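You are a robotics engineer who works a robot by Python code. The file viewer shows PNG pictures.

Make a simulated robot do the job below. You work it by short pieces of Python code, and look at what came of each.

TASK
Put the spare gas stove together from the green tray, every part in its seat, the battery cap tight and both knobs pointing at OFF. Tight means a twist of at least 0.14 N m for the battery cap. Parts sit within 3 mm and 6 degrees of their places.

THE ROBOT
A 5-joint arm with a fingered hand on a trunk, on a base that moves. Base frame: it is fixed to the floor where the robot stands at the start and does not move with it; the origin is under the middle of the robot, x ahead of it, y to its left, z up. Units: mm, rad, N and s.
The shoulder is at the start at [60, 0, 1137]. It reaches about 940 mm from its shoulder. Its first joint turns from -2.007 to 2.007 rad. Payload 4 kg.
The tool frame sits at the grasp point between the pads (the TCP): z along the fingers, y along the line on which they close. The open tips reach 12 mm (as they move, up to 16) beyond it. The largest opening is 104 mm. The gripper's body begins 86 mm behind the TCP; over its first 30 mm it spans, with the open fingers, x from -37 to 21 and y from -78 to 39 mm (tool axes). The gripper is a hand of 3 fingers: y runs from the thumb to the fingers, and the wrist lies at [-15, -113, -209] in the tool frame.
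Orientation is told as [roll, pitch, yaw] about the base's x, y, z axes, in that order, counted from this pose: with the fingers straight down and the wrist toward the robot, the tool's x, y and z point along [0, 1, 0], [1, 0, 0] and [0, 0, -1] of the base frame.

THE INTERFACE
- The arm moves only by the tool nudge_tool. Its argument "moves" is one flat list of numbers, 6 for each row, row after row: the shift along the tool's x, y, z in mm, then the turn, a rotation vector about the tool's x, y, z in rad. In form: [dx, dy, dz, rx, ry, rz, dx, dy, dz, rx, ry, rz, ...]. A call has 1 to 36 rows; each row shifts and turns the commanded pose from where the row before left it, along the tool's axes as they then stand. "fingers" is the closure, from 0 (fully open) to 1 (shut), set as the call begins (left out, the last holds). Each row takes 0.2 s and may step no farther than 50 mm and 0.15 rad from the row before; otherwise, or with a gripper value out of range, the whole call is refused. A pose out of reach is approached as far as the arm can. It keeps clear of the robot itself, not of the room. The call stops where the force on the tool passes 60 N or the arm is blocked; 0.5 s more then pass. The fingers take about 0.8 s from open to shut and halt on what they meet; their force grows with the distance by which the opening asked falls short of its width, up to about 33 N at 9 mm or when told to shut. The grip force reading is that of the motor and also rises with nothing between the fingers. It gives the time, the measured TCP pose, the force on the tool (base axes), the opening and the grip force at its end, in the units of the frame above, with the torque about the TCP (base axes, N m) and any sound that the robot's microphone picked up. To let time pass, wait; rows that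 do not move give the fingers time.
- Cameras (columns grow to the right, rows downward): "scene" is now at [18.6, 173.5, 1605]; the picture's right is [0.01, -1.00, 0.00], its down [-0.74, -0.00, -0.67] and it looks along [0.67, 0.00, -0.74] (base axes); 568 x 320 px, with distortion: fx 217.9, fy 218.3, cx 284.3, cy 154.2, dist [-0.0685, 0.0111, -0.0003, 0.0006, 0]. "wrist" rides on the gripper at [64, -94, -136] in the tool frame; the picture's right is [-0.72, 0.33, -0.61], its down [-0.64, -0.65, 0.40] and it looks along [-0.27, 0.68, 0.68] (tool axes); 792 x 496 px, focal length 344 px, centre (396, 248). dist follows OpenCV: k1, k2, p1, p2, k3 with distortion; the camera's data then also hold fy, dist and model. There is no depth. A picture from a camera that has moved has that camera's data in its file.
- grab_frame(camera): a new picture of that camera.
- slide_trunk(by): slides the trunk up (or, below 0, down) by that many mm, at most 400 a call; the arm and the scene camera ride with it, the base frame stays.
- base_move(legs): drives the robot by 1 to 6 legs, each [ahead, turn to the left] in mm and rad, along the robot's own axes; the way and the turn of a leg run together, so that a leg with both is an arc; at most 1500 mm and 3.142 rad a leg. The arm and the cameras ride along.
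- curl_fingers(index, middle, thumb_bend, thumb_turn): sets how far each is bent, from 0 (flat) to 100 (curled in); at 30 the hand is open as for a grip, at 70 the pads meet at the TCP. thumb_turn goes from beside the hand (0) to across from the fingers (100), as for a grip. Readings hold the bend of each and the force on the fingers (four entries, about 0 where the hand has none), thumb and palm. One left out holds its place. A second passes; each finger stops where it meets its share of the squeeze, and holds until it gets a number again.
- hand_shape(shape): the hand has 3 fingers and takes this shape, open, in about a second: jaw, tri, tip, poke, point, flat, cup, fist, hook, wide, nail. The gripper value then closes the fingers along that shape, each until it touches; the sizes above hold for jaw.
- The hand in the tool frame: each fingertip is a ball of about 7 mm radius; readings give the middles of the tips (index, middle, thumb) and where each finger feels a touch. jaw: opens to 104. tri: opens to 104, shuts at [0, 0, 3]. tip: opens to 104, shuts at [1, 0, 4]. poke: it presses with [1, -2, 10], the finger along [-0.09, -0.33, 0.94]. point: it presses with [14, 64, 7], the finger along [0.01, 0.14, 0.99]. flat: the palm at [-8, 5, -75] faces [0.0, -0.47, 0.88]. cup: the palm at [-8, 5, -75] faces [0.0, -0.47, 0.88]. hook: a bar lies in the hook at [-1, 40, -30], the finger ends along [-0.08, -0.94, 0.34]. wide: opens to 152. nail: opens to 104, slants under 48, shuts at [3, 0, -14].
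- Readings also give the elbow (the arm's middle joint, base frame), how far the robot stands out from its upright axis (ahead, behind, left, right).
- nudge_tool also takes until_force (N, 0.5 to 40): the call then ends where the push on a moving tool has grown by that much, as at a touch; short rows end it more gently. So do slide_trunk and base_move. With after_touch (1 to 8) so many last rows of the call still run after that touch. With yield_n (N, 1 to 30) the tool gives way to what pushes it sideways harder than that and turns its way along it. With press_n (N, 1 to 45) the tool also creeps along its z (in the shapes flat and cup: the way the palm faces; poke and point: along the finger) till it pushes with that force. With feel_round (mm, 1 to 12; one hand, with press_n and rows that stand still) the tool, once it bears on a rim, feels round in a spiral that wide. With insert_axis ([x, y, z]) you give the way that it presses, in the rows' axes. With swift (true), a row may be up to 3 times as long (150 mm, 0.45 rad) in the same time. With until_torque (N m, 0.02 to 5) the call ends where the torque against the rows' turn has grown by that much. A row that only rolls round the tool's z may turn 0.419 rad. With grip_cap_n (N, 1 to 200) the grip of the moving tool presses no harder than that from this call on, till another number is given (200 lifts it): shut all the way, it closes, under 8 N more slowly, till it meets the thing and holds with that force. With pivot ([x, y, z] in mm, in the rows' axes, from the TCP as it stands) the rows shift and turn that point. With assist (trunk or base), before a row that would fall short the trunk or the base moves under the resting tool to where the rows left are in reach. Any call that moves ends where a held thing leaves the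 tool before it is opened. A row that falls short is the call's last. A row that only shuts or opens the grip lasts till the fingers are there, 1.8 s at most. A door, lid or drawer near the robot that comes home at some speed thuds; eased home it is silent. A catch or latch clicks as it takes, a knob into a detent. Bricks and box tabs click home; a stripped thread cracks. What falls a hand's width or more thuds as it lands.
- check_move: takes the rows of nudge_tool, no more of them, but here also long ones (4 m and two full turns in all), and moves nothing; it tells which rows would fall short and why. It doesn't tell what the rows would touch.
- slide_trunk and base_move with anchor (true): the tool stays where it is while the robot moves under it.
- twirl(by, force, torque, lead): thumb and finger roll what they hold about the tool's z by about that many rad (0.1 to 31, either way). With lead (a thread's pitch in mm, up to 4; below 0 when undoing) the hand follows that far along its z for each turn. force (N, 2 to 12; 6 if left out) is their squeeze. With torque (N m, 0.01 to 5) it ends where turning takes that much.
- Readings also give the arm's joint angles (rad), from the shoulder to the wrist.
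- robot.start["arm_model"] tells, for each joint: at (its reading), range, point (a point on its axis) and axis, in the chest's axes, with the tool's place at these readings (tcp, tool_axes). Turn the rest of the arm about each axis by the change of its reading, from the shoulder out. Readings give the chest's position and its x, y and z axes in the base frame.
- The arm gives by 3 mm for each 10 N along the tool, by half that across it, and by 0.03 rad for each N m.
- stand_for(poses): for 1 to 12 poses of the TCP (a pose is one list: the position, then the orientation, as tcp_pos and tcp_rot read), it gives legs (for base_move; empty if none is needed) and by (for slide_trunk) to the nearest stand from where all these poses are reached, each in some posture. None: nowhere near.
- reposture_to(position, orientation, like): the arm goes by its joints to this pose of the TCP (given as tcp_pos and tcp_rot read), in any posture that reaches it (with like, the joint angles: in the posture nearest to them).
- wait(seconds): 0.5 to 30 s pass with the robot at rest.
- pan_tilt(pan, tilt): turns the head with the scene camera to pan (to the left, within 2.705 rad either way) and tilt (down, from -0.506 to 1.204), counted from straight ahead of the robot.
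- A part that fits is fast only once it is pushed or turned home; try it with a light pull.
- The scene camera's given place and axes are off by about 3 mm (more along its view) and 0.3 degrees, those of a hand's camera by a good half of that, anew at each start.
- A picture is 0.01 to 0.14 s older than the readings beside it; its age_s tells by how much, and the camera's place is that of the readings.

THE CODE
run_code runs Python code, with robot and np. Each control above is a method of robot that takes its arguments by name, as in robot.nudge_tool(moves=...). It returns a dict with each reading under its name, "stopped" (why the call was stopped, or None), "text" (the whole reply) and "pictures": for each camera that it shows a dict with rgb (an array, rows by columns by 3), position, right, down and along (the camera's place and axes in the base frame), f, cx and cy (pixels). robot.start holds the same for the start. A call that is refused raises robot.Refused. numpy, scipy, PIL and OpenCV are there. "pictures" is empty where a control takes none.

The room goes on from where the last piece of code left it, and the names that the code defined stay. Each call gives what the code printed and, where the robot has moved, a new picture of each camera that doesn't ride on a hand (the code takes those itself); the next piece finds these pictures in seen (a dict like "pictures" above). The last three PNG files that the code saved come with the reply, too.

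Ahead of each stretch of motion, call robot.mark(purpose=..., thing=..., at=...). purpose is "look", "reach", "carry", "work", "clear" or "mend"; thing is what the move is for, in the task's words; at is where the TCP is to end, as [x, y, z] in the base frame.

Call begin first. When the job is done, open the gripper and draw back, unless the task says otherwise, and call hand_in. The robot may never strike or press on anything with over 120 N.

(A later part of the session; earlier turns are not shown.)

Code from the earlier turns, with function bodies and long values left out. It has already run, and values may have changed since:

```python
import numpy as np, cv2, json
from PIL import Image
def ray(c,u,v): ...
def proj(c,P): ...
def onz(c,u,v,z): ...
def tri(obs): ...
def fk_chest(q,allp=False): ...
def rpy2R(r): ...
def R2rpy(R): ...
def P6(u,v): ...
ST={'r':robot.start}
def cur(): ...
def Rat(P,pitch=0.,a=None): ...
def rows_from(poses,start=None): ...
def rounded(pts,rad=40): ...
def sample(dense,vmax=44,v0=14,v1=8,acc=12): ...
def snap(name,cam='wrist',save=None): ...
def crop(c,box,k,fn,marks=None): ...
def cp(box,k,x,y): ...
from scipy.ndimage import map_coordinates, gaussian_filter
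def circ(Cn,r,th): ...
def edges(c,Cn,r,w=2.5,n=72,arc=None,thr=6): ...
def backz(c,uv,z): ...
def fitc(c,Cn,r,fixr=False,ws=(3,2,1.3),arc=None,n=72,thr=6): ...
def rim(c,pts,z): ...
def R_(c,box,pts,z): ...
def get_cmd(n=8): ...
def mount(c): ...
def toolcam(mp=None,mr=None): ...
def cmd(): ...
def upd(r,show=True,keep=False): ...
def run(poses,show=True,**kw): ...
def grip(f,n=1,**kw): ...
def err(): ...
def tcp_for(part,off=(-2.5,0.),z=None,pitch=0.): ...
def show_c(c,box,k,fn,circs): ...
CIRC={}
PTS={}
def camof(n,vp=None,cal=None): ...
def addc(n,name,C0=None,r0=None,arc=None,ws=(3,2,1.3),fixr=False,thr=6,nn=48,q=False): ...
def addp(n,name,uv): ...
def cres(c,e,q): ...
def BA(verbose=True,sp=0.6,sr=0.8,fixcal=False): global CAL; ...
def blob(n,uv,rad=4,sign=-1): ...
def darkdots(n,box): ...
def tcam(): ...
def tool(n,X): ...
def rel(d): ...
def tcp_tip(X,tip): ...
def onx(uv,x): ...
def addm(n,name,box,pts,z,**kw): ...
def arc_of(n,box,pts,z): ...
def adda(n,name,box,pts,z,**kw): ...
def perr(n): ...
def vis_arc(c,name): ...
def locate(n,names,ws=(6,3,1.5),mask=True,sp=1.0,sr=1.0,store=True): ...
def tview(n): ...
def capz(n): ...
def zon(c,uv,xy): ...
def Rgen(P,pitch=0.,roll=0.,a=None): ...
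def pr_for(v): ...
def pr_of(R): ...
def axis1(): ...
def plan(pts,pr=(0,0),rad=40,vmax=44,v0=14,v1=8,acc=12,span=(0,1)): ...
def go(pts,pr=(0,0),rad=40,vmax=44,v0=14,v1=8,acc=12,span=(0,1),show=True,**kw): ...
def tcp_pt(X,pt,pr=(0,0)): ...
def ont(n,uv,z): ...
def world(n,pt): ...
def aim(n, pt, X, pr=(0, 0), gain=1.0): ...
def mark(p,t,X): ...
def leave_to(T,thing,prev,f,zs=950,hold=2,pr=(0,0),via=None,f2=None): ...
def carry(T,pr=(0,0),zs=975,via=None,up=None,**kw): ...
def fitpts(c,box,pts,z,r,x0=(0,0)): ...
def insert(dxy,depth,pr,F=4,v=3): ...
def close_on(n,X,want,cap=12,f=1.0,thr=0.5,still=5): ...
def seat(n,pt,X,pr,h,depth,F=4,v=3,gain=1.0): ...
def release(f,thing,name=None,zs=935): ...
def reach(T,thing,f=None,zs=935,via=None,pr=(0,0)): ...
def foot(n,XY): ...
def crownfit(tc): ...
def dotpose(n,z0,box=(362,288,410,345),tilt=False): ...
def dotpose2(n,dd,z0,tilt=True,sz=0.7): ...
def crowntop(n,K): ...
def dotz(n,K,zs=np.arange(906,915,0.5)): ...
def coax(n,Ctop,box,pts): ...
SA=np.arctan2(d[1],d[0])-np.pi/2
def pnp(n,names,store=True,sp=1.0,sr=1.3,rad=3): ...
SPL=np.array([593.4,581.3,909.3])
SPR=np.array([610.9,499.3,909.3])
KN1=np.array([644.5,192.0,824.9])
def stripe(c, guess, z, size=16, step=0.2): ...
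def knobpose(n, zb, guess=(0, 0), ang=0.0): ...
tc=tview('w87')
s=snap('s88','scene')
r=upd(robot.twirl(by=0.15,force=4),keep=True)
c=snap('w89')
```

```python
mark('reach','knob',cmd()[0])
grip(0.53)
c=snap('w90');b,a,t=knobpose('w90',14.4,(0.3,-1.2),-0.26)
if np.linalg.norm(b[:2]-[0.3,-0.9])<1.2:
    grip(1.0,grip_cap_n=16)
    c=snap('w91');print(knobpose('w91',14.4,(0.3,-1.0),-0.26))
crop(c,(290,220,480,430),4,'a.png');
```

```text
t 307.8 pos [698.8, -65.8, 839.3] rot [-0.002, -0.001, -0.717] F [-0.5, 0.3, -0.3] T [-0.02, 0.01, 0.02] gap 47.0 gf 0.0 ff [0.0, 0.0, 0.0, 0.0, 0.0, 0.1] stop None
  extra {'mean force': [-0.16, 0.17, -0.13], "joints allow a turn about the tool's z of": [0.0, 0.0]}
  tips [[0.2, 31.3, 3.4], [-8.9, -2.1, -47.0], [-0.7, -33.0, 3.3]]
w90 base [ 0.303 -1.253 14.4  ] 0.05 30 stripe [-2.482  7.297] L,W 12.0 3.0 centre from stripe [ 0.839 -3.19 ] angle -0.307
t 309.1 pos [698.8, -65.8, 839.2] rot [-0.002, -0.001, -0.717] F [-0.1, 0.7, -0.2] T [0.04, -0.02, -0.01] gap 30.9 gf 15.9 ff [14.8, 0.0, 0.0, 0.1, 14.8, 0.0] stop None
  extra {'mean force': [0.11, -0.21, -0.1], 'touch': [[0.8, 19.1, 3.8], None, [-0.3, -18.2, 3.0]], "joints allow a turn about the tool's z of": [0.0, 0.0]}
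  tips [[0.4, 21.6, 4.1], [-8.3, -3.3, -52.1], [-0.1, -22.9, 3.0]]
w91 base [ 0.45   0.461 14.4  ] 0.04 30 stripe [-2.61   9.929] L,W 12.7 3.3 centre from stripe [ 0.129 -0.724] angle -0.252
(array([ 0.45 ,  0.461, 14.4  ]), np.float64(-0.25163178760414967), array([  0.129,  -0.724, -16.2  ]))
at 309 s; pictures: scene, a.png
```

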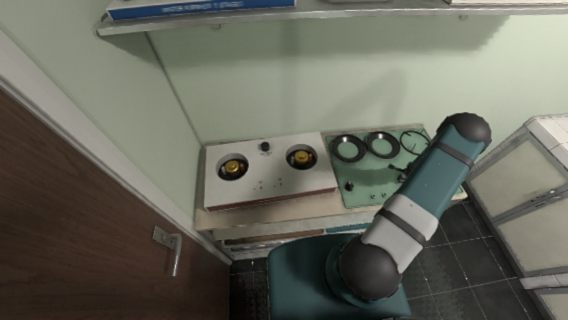

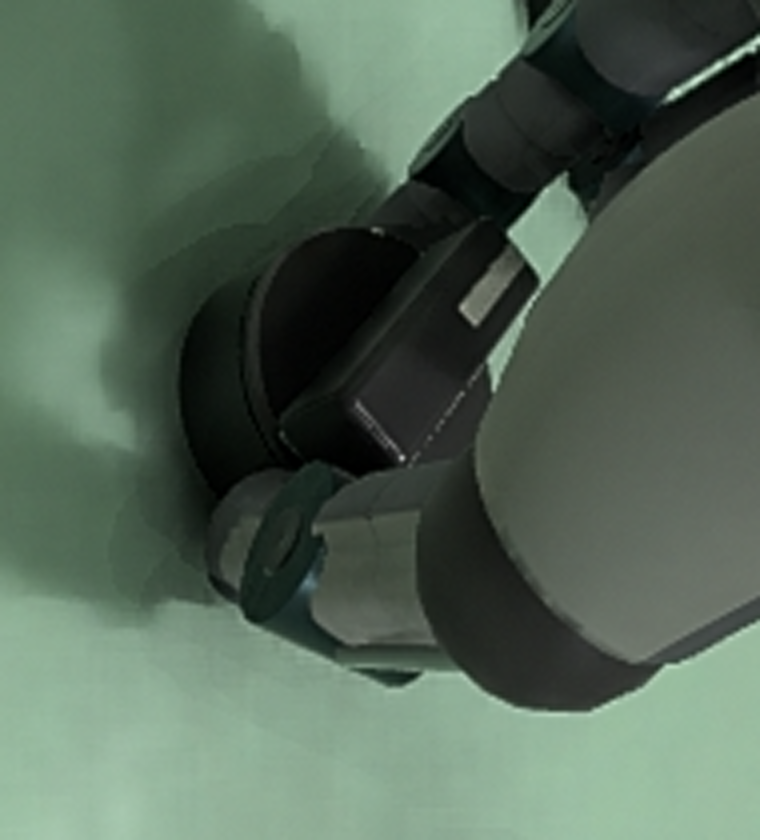

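```python
print({k:np.round(v,1) for k,v in PTS.items()});print(list(CIRC))
KB=np.array([0.45,0.46,14.4])
T=tcp_pt([SPR[0],SPR[1],946],KB);print(T,R2rpy(Rgen(T)))
mark('carry','knob',tcp_pt([SPR[0],SPR[1],897],KB))
P=cmd()[0]
go([[P[0],P[1],T[2]+4],T],rad=55,vmax=48,v0=8,v1=6)
c=snap('w92',save='a.png');crop(c,(230,200,480,460),4,'b.png')
print(knobpose('w92',14.4,(0.45,0.46),-0.25))
```

```text
{'t2tip': array([628.7, -66. , 876.4]), 't1tip': array([620.3, -14.5, 876.4]), 'nub0': array([ 637. , -117.9,  875.2]), 'plus': array([758.6, 584.9, 895.4]), 'sBR': array([919.8, 323.7, 895.4]), 'dot1': array([687.4, -25.3, 846.3]), 'dot2': array([681.5, -28.9, 846.4]), 'dot5': array([672.8, -14.8, 846.2]), 'dot0': array([689. , -18.6, 846.4]), 'dot7': array([685.4, -12.7, 846.3]), 'dot3': array([674.9, -27.4, 846.1]), 'dot4': array([671.3, -21.5, 846.2]), 'dot6': array([678.6, -11.1, 846.4]), 'k1b': array([662.6, 194.9, 855.2]), 'k1a': array([648.5, 192.5, 855.2]), 'e1tip': array([603.5,  89.2, 876.4]), 'e2tip': array([611.8,  38.2, 876.4]), 'c1dot2': array([670.4,  40.2, 845.8]), 'c1dot7': array([674.2,  56.5, 845.8]), 'c1dot5': array([661.7,  54.4, 845.6]), 'c1dot0': array([677.7,  50.6, 846. ]), 'c1dot3': array([663.6,  41.8, 845.8]), 'c1dot1': array([676.2,  43.9, 845.9]), 'c1dot4': array([660. ,  47.7, 845.8]), 'c1dot6': array([667.5,  58. , 845.6])}
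['crown2h', 'body2h', 'wellL', 'wellR', 'cuL', 'cuR', 'drip2h', 's2o', 's1o', 'body1h', 'body1b', 'bcapt', 'bcapb', 'drip1h', 'crown1h', 'neckb', 'whL', 'jetL', 'floorL', 'whR', 'jetR', 'floorR', 'crown1b']
[610.688 498.692 960.4  ] [0.    0.    0.461]
t 313.1 pos [609.4, 498.1, 960.4] rot [-0.003, 0.002, 0.466] F [-0.4, 0.4, -0.7] T [-0.02, 0.0, -0.01] gap 30.4 gf 16.4 ff [15.0, 0.0, 0.1, 0.0, 15.0, 0.0] stop None
  extra {'touch': [[-0.2, 19.2, 3.4], None, [1.3, -18.4, 2.6]], "joints allow a turn about the tool's z of": [0.0, 0.0]}
w92 base [ 0.699  0.768 14.4  ] 0.05 30 stripe [-7.402 22.512] L,W 9.3 7.1 centre from stripe [-4.073 12.028] angle -0.307
(array([ 0.699,  0.768, 14.4  ]), np.float64(-0.30745516731596045), array([ -4.073,  12.028, -16.2  ]))
at 313 s; pictures: scene, a.png, b.png
```

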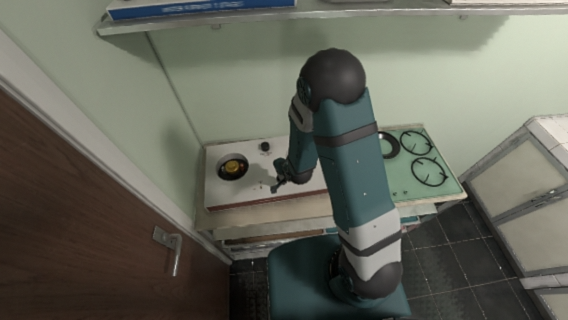

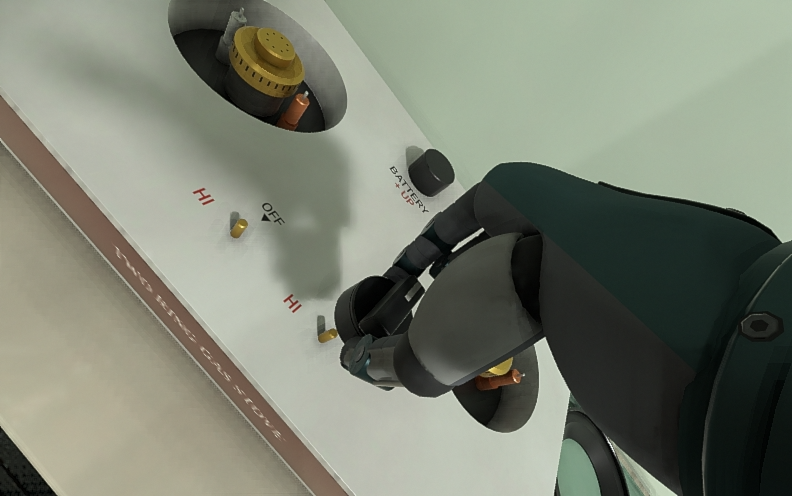

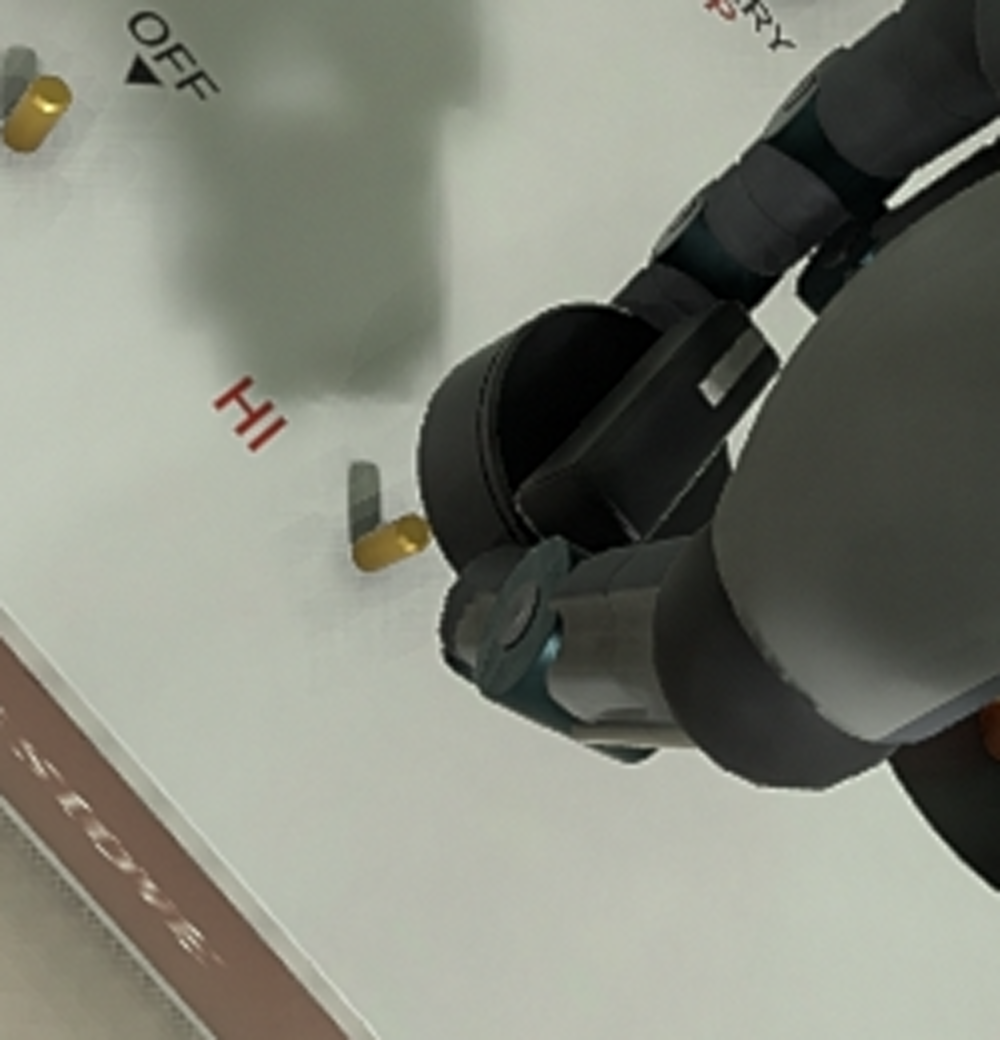

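```python
c=locate('w92',['wellL','wellR','bcapt','bcapb','floorL'])
def cyl(X,r,z0,z1): return [(np.r_[X[:2],z0],r),(np.r_[X[:2],z1],r)]
def pts_c(c,circs,n=16): return np.vstack([proj(c,circ(C_,r_,np.linspace(0,2*np.pi,n,endpoint=False))) for C_,r_ in circs])
im1=crop(c,(308,318,348,352),14,None,pts_c(c,cyl(SPR,3,895.3,909.3)))
im2=crop(c,(220,211,260,245),14,None,pts_c(c,cyl(SPL,3,895.3,909.3)))
Image.fromarray(np.hstack([im1,im2])).save('a.png')
def bright(n,g=0.55):
    tc=tview(n);tc=dict(tc);tc['rgb']=(255*(tc['rgb']/255.)**g).astype(np.uint8);return tc
ims=[crop(bright(n),(330,268,430,360),6,None) for n in('w91','w92')]
Image.fromarray(np.hstack(ims)).save('b.png')
```

```text
w92 corr [ 0.507 -0.552 -0.507 -0.055  0.054 -1.474] wellL:69/69 wellR:33/33 floorL:61/68 | true-cmd [-0.781 -1.144 -0.507]
at 313 s; pictures: a.png, b.png
```

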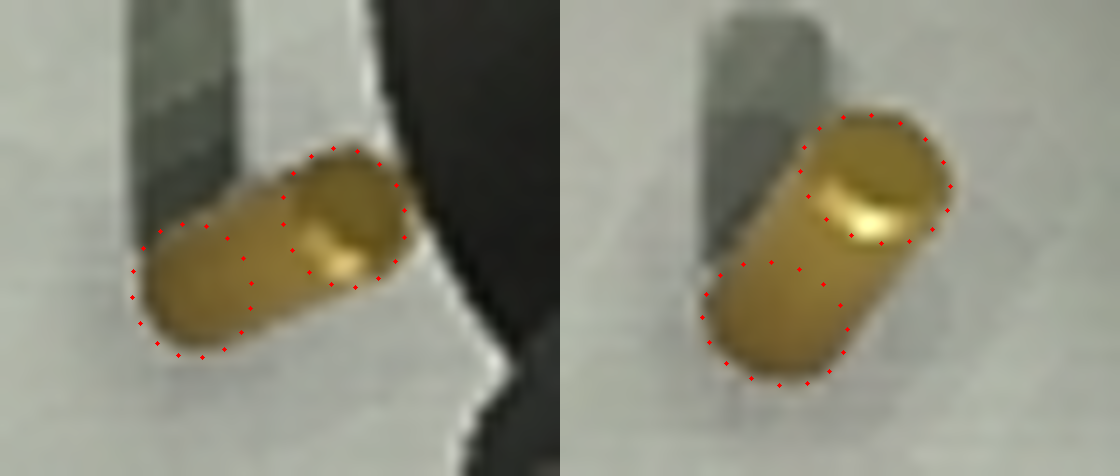

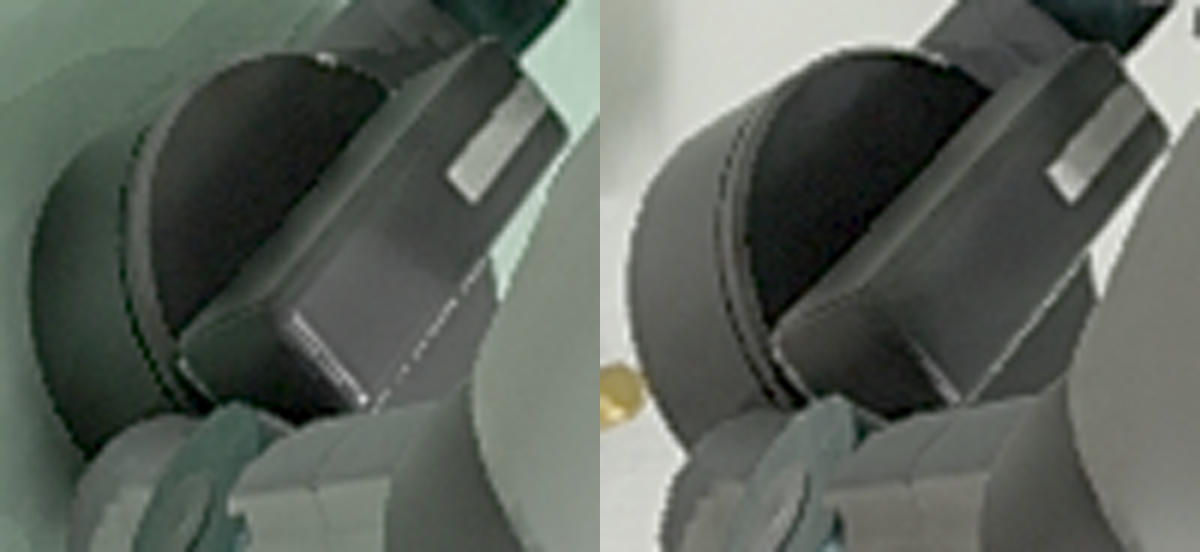

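```python
KB=np.array([0.65,0.7,14.4])
mark('carry','knob',tcp_pt([SPR[0],SPR[1],897],KB))
T=aim('w92',KB,[SPR[0],SPR[1],913],gain=0.7)
go([T],vmax=14,v0=8,v1=4)
c=snap('w93',save='a.png');c=locate('w93',['wellL','wellR','floorL'])
b=fitc(tview('w93'),KB,18.9,fixr=True,arc=(-1.1,0.3),n=30,ws=(3,1.3),thr=3);print(b[0],b[3])
print('knob bottom',world('w93',b[0]),'spindle',SPR)
crop(c,(150,180,450,440),3,'b.png',pts_c(c,cyl(SPL,3,895.3,909.3)));
```

```text
t 314.2 pos [610.3, 498.0, 926.9] rot [-0.002, 0.002, 0.464] F [-0.8, 0.6, -0.5] T [0.01, 0.03, -0.01] gap 30.4 gf 16.2 ff [15.0, 0.0, 0.0, 0.0, 15.0, 0.1] stop None
  extra {'touch': [[-0.4, 18.7, 3.9], None, [1.1, -18.1, 2.8]], "joints allow a turn about the tool's z of": [0.0, 0.0]}
w93 corr [ 1.013  0.415 -0.196 -0.26   0.67  -0.252] wellL:54/54 wellR:26/27 floorL:40/50 | true-cmd [ 0.196 -0.828 -1.053]
[ 0.715  0.648 14.4  ] 0.05509210418681931
knob bottom [611.55  499.302 912.301] spindle [610.9 499.3 909.3]
at 314 s; pictures: scene, a.png, b.png
```

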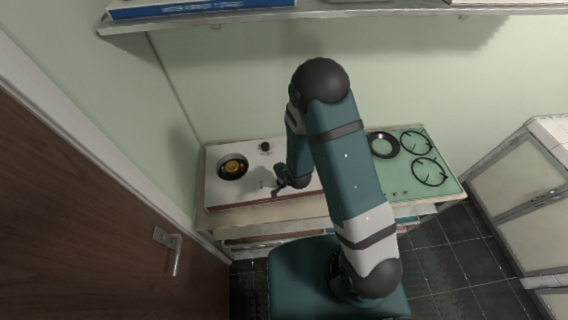

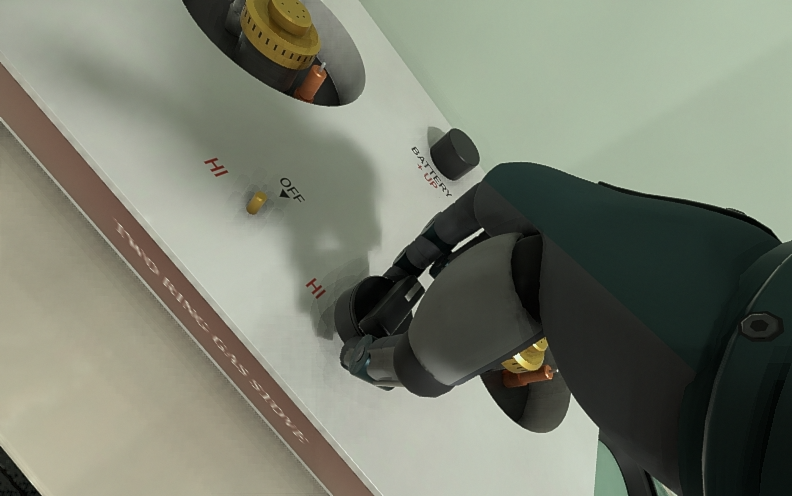

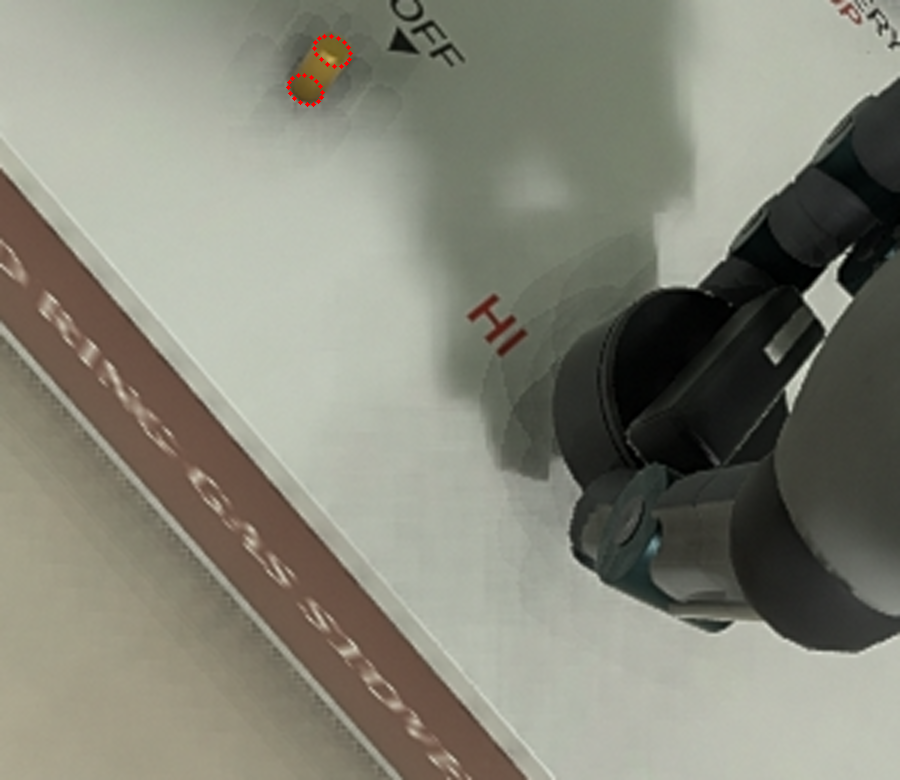

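```python
r=insert((-0.55,0.0),19,(0,0),F=6,v=3)
print(r.get('sound'),r['text'][:200])
c=snap('w94',save='a.png');c=locate('w94',['wellL','wellR','floorL'])
b=fitc(tview('w94'),KB,18.9,fixr=True,arc=(-1.1,0.3),n=30,ws=(3,1.3),thr=3);print(b[0],b[3])
print('knob bottom',world('w94',b[0]),'spindle',SPR)
crop(bright('w94'),(290,240,450,400),5,'b.png');
```

```text
t 315.7 pos [610.9, 499.3, 921.9] rot [-0.002, 0.002, 0.464] F [-0.2, 0.4, -0.2] T [-0.02, 0.0, 0.02] gap 29.6 gf 16.5 ff [15.4, 0.1, 0.0, 0.0, 15.3, 0.0] stop stopped in row 5: the force on the tool changed by as much as was asked; the commanded pose now lies on the row's line, as far along as the tool got
  extra {'touch': [[0.2, 18.9, 4.4], None, [0.9, -17.7, 3.7]], "joints allow a turn about the tool's z of": [0.0, 0.0], 'stopped in row 5': "the force on the tool changed by as much as was asked; the commanded pose now lies on the row's line, as far along as the tool got"}
None time: 315.7
tcp_pos: [610.9, 499.3, 921.9]
tcp_rot: [-0.002, 0.002, 0.464]
contact_force: [-0.2, 0.4, -0.2]
wrist_torque: [-0.02, 0.0, 0.02]
finger_gap: 29.6
grasp_force: 16.5
shape: tip
bend: [57.0, 
w94 corr [ 0.051 -0.729 -0.327 -0.057  0.048 -0.73 ] wellL:52/52 wellR:26/26 floorL:37/51 | true-cmd None
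[ 0.556  0.844 14.4  ] 0.05737774435625376
knob bottom [611.444 499.407 907.17 ] spindle [610.9 499.3 909.3]
at 316 s; pictures: scene, a.png, b.png
```

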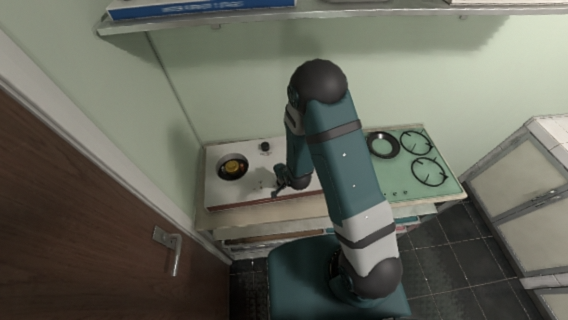

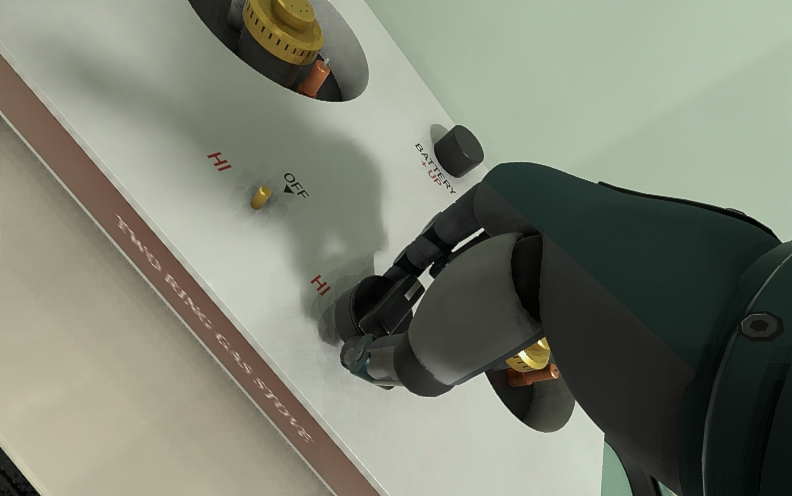

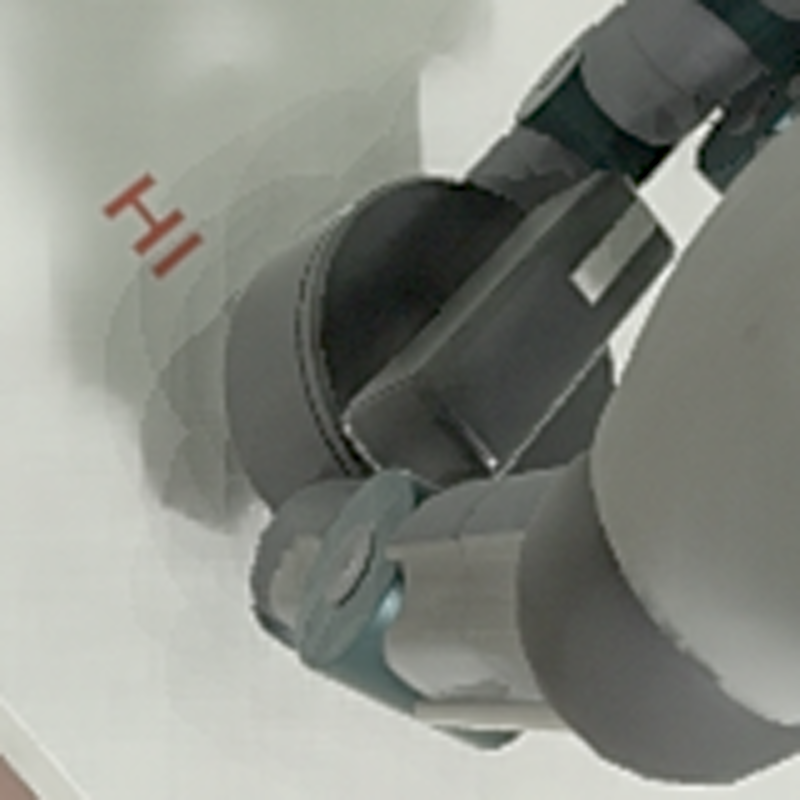

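```python
mark('work','knob',tcp_pt([SPR[0],SPR[1],897],KB))
print(cmd()[0])
P=rel([-0.4,0,0])
r=go([P+[0,0,-1],P+[0,0,-15]],rad=1,vmax=2,v0=1.5,v1=2,acc=1,until_force=15,grip_cap_n=22)
c=snap('w95',save='a.png');c=locate('w95',['wellL','wellR','floorL'])
b=fitc(tview('w95'),KB,18.9,fixr=True,arc=(-1.1,0.3),n=30,ws=(3,1.3),thr=3);print(b[0],b[3])
print('knob bottom',world('w95',b[0]),'spindle',SPR)
crop(bright('w95'),(290,240,450,400),5,'b.png');
```

```text
[610.245 499.217 922.385]
t 317.6 pos [611.1, 497.2, 909.5] rot [-0.001, -0.002, 0.464] F [1.0, -4.3, 8.7] T [0.01, -0.05, 0.0] gap 29.1 gf 22.7 ff [21.1, 0.0, 0.0, 0.0, 22.4, 0.0] stop None
  extra {'touch': [[2.9, 19.0, 3.8], None, [1.5, -17.7, 2.7]], "joints allow a turn about the tool's z of": [0.0, 0.0], 'heard': 'snap'}
w95 corr [-0.158  0.53  -0.014 -0.491  0.739 -0.283] wellL:46/46 wellR:23/23 floorL:26/38 | true-cmd None
[ 0.962  1.633 14.4  ] 0.04093110717301407
knob bottom [611.994 499.314 895.086] spindle [610.9 499.3 909.3]
at 318 s; pictures: scene, a.png, b.png
```

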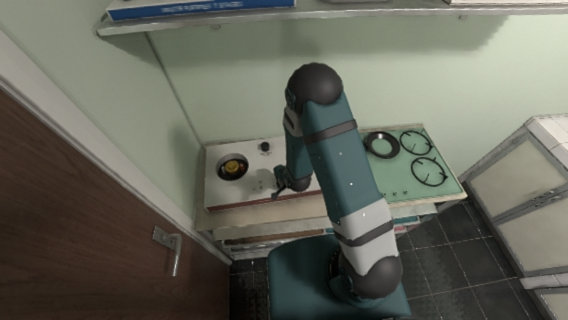

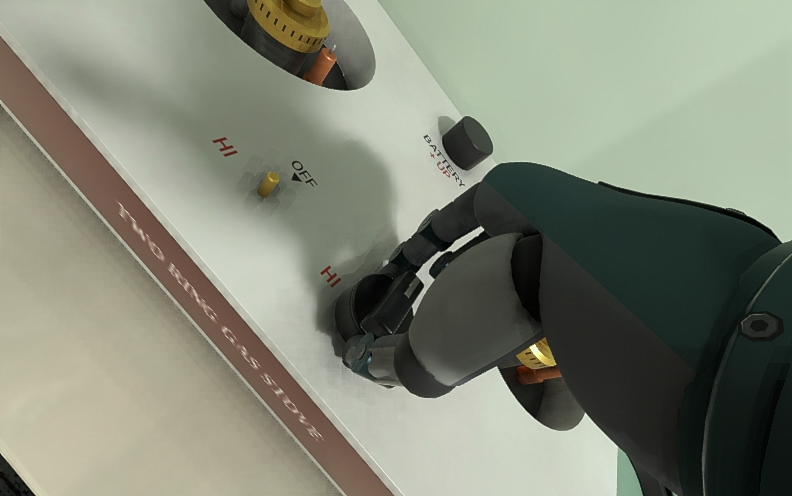

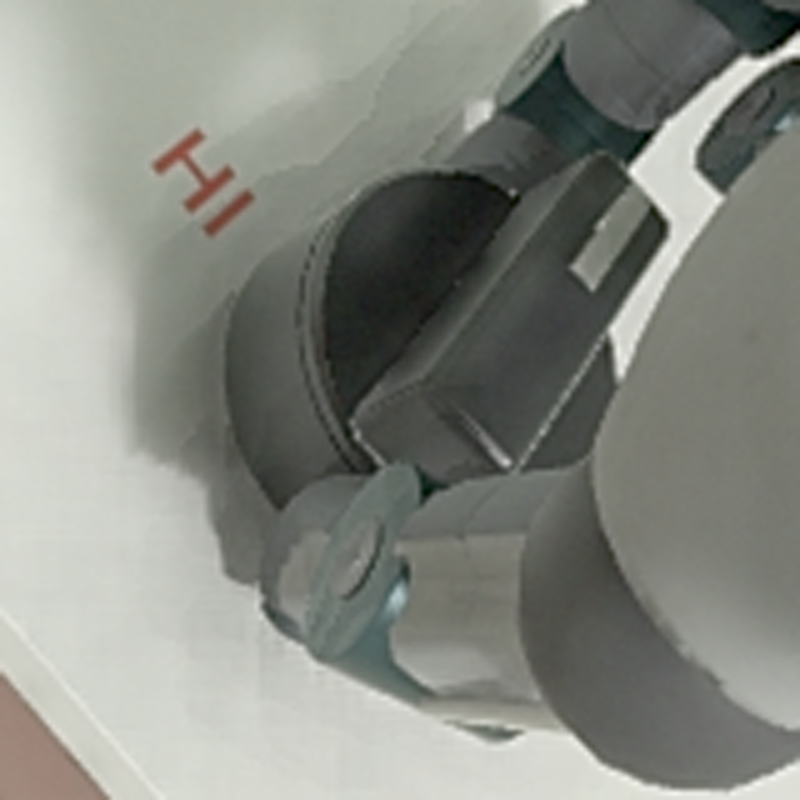

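```python
release(0.5,'knob','w96');print(ST['r']['tcp_pos'],ST['r']['contact_force'],ST['r']['fingertips'])
c=locate('w96',['wellL','wellR','floorL'])
def stripe2(c,guess,z,size=9,step=0.15,fn=None):
    xs=np.arange(-22,22,step);Xg,Yg=np.meshgrid(xs+guess[0],xs+guess[1]);p=proj(c,np.c_[Xg.ravel(),Yg.ravel(),np.full(Xg.size,z)])
    g=np.stack([map_coordinates(c['rgb'][...,k].astype(float),[p[:,1],p[:,0]],order=3).reshape(Xg.shape) for k in range(3)],-1)
    return (255*(np.clip(g,0,255)/255)**0.55).astype(np.uint8)
def topview(c,X,z,half=26,step=0.1,ang=None):
    # seen from above, OFF direction up
    ang=SA if ang is None else ang;u=np.array([np.cos(ang),np.sin(ang)]);v=np.array([-u[1],u[0]])
    xs=np.arange(-half,half+1e-6,step);A_,B_=np.meshgrid(-xs,-xs);Q=X[:2]+B_.ravel()[:,None]*u+A_.ravel()[:,None]*v
    p=proj(c,np.c_[Q,np.full(len(Q),z)])
    g=np.stack([map_coordinates(c['rgb'][...,k].astype(float),[p[:,1],p[:,0]],order=3).reshape(A_.shape) for k in range(3)],-1)
    im=np.ascontiguousarray((255*(np.clip(g,0,255)/255)**0.55).astype(np.uint8));m=len(xs)//2
    for d in(0,-60,60): im[::6,int(m+d*0.1/step)]=(255,0,0)
    im[m,::6]=(255,0,0);return im
ims=[topview(camof('w96'),SPR,895.3+30.6+0.5),topview(camof('w93'),world('w93',[0.7,0.65,0]),world('w93',[0,0,14.4-30.6])[2])]
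Image.fromarray(np.hstack(ims)).save('a.png');crop(bright('w96'),(290,240,450,400),5,'b.png')
s_=stripe(c,SPR[:2]+10*np.array([np.cos(SA),np.sin(SA)]),926.4,size=12);print(s_,np.arctan(s_[2][1]/s_[2][0]))
```

```text
[610.5, 498.2, 910.8] [-0.1, 0.3, -0.1] [[0.1, 33.3, 3.9], [-9.2, -4.3, -47.4], [0.8, -34.6, 2.9]]
w96 corr [ 0.387  0.664 -0.548  0.234  0.799 -1.144] wellL:48/48 wellR:24/24 floorL:33/42 | true-cmd [ 1.17  -0.526  2.778]
(np.float64(6.148592288409622), array([622.89 , 493.905]), array([-0.982, -0.188]), np.float64(19.781795917104944), np.float64(2.7209084261108836)) 0.18902330699189637
at 320 s; pictures: scene, a.png, b.png
```

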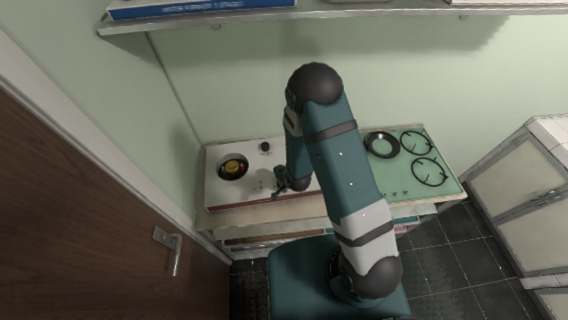

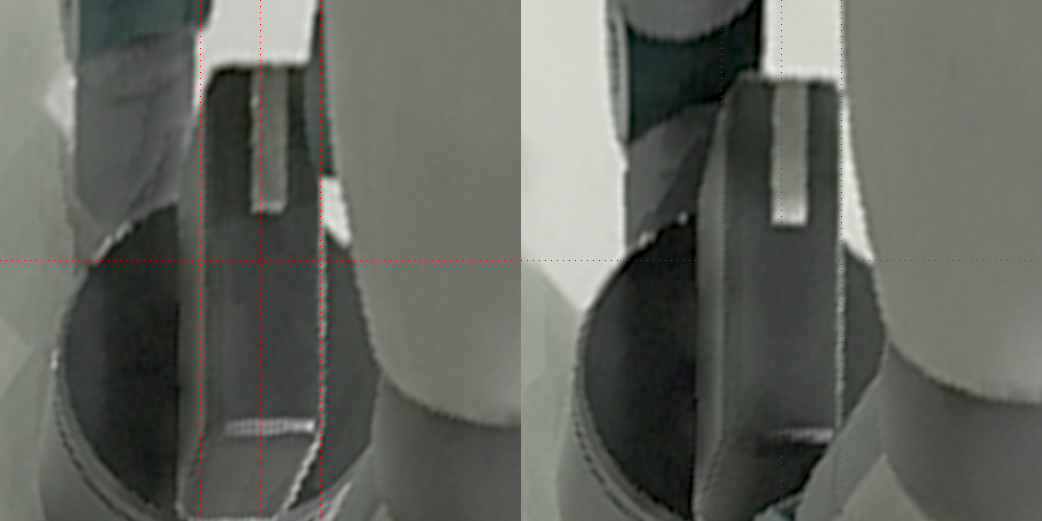

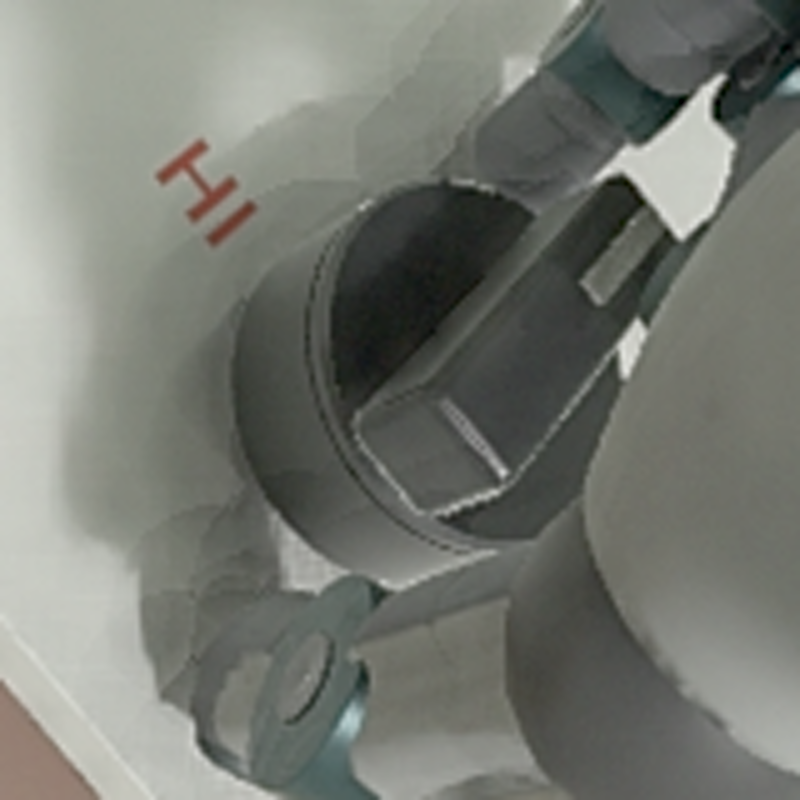

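```python
print(KN1)
TK=tcp_pt([KN1[0],KN1[1],824.9],[0.3,-0.7,14.4]);print(TK)
mark('reach','knob',TK)
P=cmd()[0]
go([[P[0],P[1],958],[TK[0],TK[1],958],[TK[0],TK[1],880]],rad=[18,45],vmax=48,v0=10,v1=10)
c=snap('w97',save='a.png')
zb=tool('w97',[KN1[0],KN1[1],824.9]);print(zb)
tc=tview('w97');b=fitc(tc,zb,18.9,fixr=True,arc=(-1.9,0.3),n=40,ws=(5,3,1.3),thr=3);print(b[0],b[3],len(b[2]),world('w97',b[0]))
show_c(tc,(260,250,440,420),5,'b.png',[(b[0],18.9)])
```

```text
[644.5 192.  824.9]
[645.071 191.496 839.3  ]
t 323.1 pos [645.4, 190.1, 879.1] rot [-0.003, -0.001, -0.317] F [0.1, -0.5, 0.3] T [0.01, 0.01, 0.04] gap 52.3 gf 0.1 ff [0.0, 0.1, 0.0, 0.0, 0.0, 0.0] stop None
  extra {"joints allow a turn about the tool's z of": [0.0, 0.0]}
[ 1.687 -1.502 54.194]
[ 1.465  0.012 54.194] 0.0684220730807592 36 [645.869 191.317 824.902]
at 323 s; pictures: scene, a.png, b.png
```

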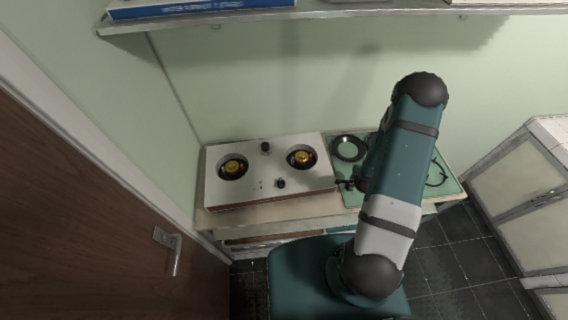

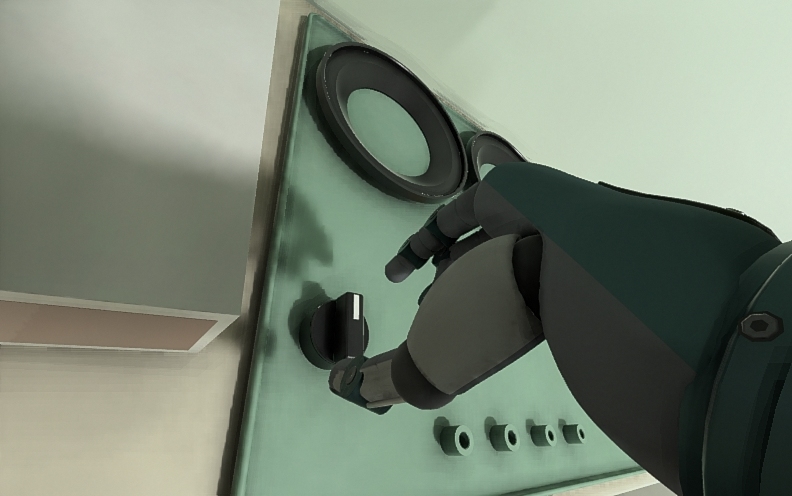

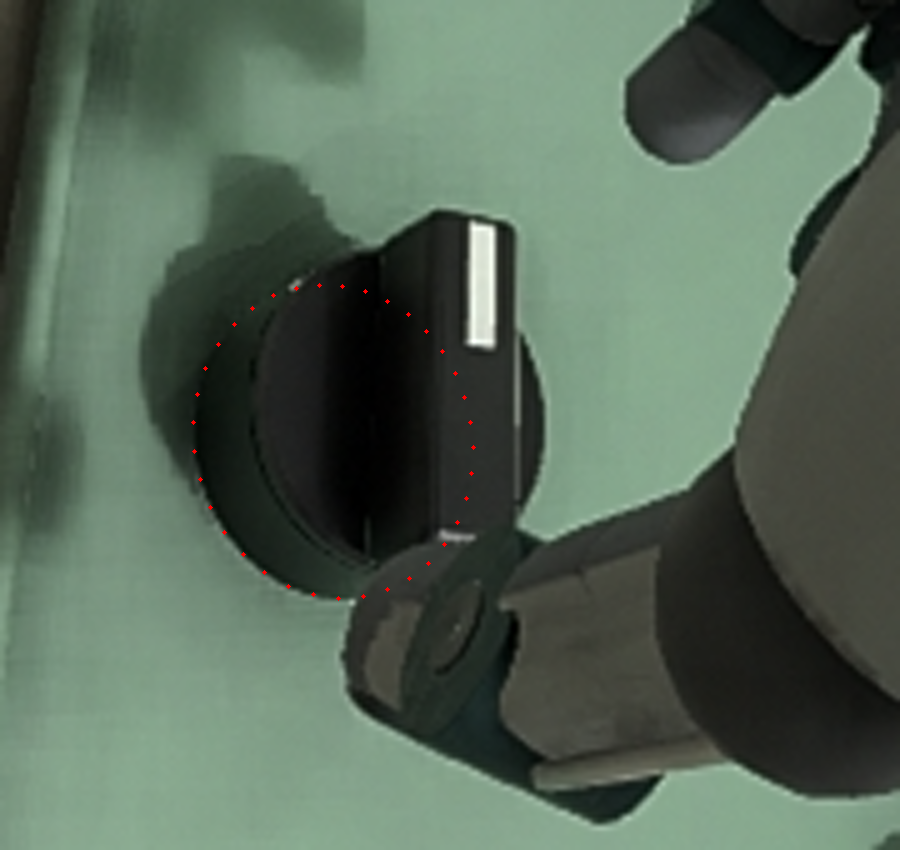

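```python
T=aim('w97',[0.3,-0.7,14.4],[645.6,191.5,824.9],gain=0.7);print(T)
go([T],vmax=14,v0=10,v1=5)
c=snap('w98');crop(bright('w98'),(290,240,450,400),5,'b.png')
zb=ST['r']['tcp_pos'][2]-824.9;print(zb)
print(knobpose('w98',zb,(0.3,-0.7),0.47))
yawL=R2rpy(Rgen(tcp_pt([SPL[0],SPL[1],897],KB)))[2];print(yawL,SA-yawL)
```

```text
[645.942 192.007 839.931]
t 324.3 pos [645.3, 189.8, 840.2] rot [-0.003, -0.001, -0.317] F [0.4, -0.1, -0.3] T [0.03, 0.02, 0.0] gap 52.3 gf 0.1 ff [0.0, 0.0, 0.0, 0.0, 0.1, 0.0] stop None
  extra {"joints allow a turn about the tool's z of": [0.0, 0.0]}
15.300000000000068
w98 base [ 1.085  0.959 15.3  ] 0.07 29 stripe [ 5.044 10.847] L,W 15.1 3.8 centre from stripe [-0.089  1.118] angle 0.485
(array([ 1.085,  0.959, 15.3  ]), np.float64(0.48543116804695075), array([ -0.089,   1.118, -15.3  ]))
0.6482043897896602 -0.435220272557315
at 324 s; pictures: scene, b.png
```

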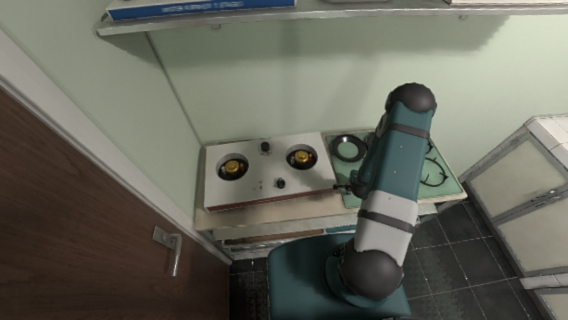

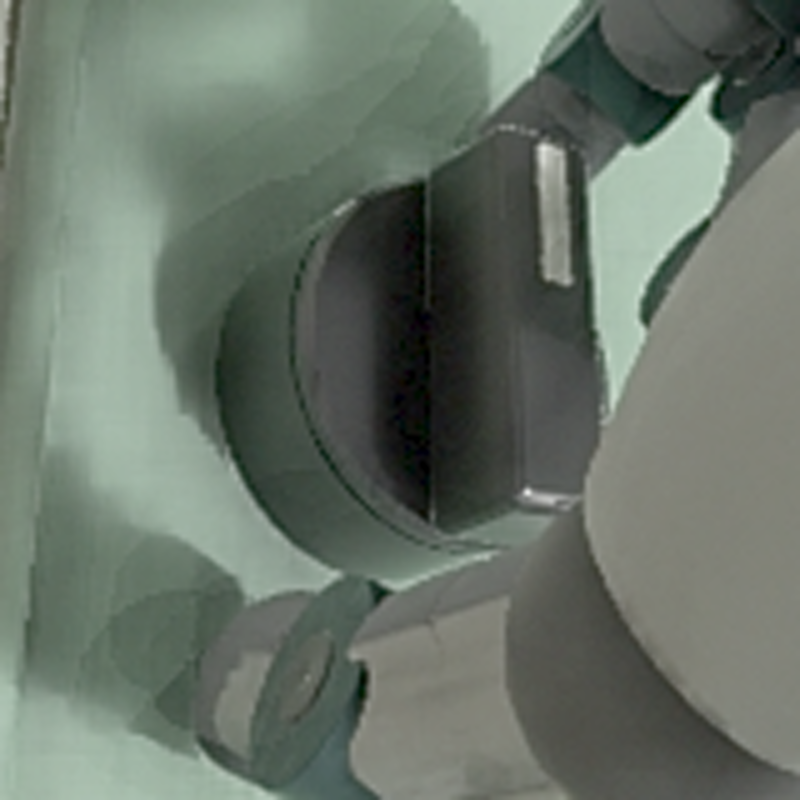

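```python
mark('work','knob',cmd()[0])
r=upd(robot.twirl(by=0.91,force=4),keep=True);print(r['fingertips'],r['bend'])
c=snap('w99');crop(bright('w99'),(290,240,450,400),5,'b.png')
tc=tview('w99');b=fitc(tc,[0.5,-0.7,15.3],18.9,fixr=True,arc=(-1.1,0.3),n=30,ws=(5,3,1.3),thr=3);print(b[0],b[3])
yaw=ST['r']['tcp_rot'][2]
Image.fromarray(topview(camof('w99'),world('w99',b[0]),855.5,ang=yaw-0.435)).save('a.png')
```

```text
t 333.5 pos [645.1, 190.0, 840.2] rot [-0.003, -0.001, -0.316] F [0.2, 0.1, 0.2] T [0.02, 0.0, -0.01] gap 33.8 gf 0.1 ff [0.0, 0.0, 0.0, 0.0, 0.1, 0.1] stop None
  extra {'mean force': [0.1, -0.01, 0.04], 'fingers rolled': 0.942, 'strokes': 3}
[[7.9, 26.5, 4.6], [-9.1, -2.8, -47.4], [-8.9, -28.2, 4.1]] [55.0, 93.0, 59.0, 100.0]
[ 2.576 -3.384 15.3  ] 0.05588838310824329
at 334 s; pictures: scene, b.png, a.png
```

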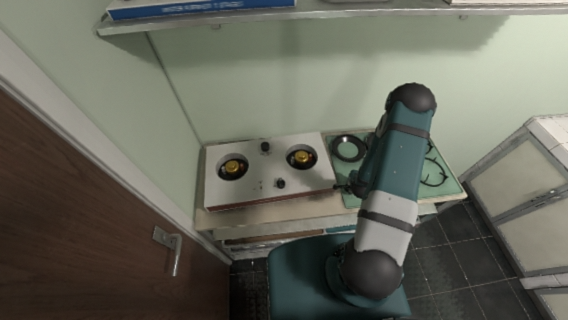

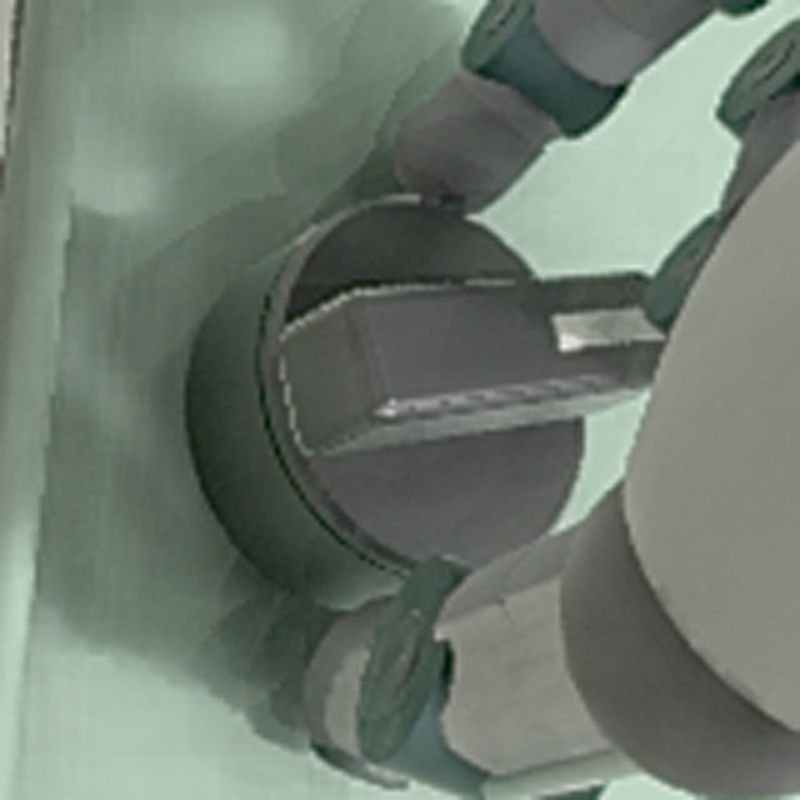

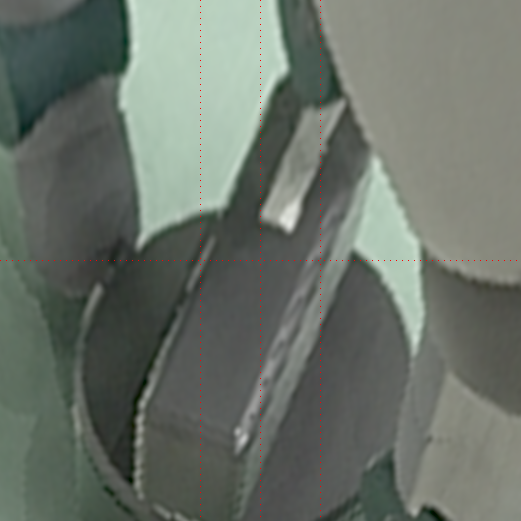

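```python
from scipy.ndimage import gaussian_filter1d
def barang(c,X,z,a0,span=0.6,L=(-13,12),W=9):
    g=(c['rgb'].astype(float).mean(2)/255)**0.5;out=[]
    As=a0+np.arange(-span,span,0.005);ls=np.arange(L[0],L[1],0.4);ws=np.arange(-W,W,0.15)
    for a in As:
        u=np.array([np.cos(a),np.sin(a)]);v=np.array([-u[1],u[0]]);Lg,Wg=np.meshgrid(ls,ws);Q=np.array(X[:2])+Lg.ravel()[:,None]*u+Wg.ravel()[:,None]*v
        p=proj(c,np.c_[Q,np.full(len(Q),z)]);I=map_coordinates(g,[p[:,1],p[:,0]],order=1).reshape(Lg.shape)
        d=gaussian_filter1d(I,1.5,axis=0,order=1);d=np.clip(d,-0.008,0.008);out.append((d.mean(1)**2).sum())
    out=np.array(out);return As[out.argmax()],out.max()/np.median(out)
c=camof('w99');yaw=ST['r']['tcp_rot'][2]
a,q=barang(c,world('w99',b[0]),855.5,yaw-0.8);print(a-yaw,q)
print('w96',barang(camof('w96'),SPR,928,SA,0.3),SA)
c=camof('w98');a,q=barang(c,world('w98',[1.1,1,0]),855.5,yaw+0.48,0.3);print('w98',a-yaw,q)
for n,p_ in(('w88',[0.7,-0.25,0]),('w89',[0.3,-1.25,0]),('w90',[0.3,-1.25,0]),('w91',[0.45,0.46,0])):
    y_=R2rpy(camof(n)['tcp'][1])[2];a,q=barang(camof(n),world(n,p_),855.5,y_-0.2,0.3);print(n,a-y_,q)
```

```text
-0.8349999999999995 5.168275384412786
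w96 (np.float64(0.22798411723234552), np.float64(2.383926003673649)) 0.21298411723234523
w98 0.5000000000000002 1.833582970568333
w88 -0.10499999999999954 2.6525741372409137
w89 -0.2649999999999997 3.391249493024499
w90 -0.2599999999999998 2.4065586561715557
w91 -0.23999999999999977 3.0955453121905085
at 334 s; pictures: none, as the robot has not moved
```

```python
P,R=cmd();Pn=P+R@np.array([2.2,-2.5,0])
mark('mend','knob',Pn)
run([(Pn,Rgen(Pn))],fingers=0.53)
c=snap('w100');tc=tview('w100');b=fitc(tc,[0.5,-0.7,15.3],18.9,fixr=True,arc=(-1.1,0.3),n=30,ws=(5,3,1.3),thr=3);print(b[0],b[3])
yaw=ST['r']['tcp_rot'][2];a,q=barang(camof('w100'),world('w100',b[0]),855.5,yaw-0.8,0.3);print(a-yaw,q)
if np.linalg.norm(b[0][:2]-[0.3,-0.7])<2 and abs(a-yaw+0.835)<0.05:
    r=upd(robot.twirl(by=-0.28,force=4),keep=True);print(r['fingertips'],r['bend'])
    c=snap('w101');tc=tview('w101');b=fitc(tc,[0.5,-0.7,15.3],18.9,fixr=True,arc=(-1.1,0.3),n=30,ws=(5,3,1.3),thr=3);print(b[0],b[3])
    yaw=ST['r']['tcp_rot'][2];a,q=barang(camof('w101'),world('w101',b[0]),855.5,yaw-0.45,0.4);print(a-yaw,q)
    Image.fromarray(topview(camof('w101'),world('w101',b[0]),855.5,ang=yaw-0.435)).save('a.png')
```

```text
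t 334.2 pos [643.2, 195.7, 840.0] rot [-0.001, -0.001, -0.316] F [-0.3, 0.2, -0.7] T [0.02, 0.01, 0.02] gap 48.1 gf 0.0 ff [0.1, 0.0, 0.0, 0.1, 0.0, 0.1] stop None
  extra {"joints allow a turn about the tool's z of": [0.0, 0.0]}
[ 2.224 -0.494 15.3  ] 0.10290164402249502
-0.8799999999999999 3.038795891782845
t 339.5 pos [643.2, 195.6, 839.9] rot [-0.001, -0.001, -0.316] F [0.5, 0.4, -1.1] T [-0.05, 0.01, -0.01] gap 43.2 gf 0.0 ff [0.0, 0.0, 0.0, 0.0, 0.1, 0.0] stop None
  extra {'mean force': [0.12, 0.11, 0.18], 'fingers rolled': -0.244, 'strokes': 1}
[[2.0, 28.3, 3.8], [-7.4, -2.7, -48.2], [-3.0, -29.0, 3.1]] [54.0, 93.0, 54.0, 100.0]
[ 1.607 -0.552 15.3  ] 0.05153328959042369
-0.5449999999999997 2.363491789152165
at 339 s; pictures: scene, a.png
```

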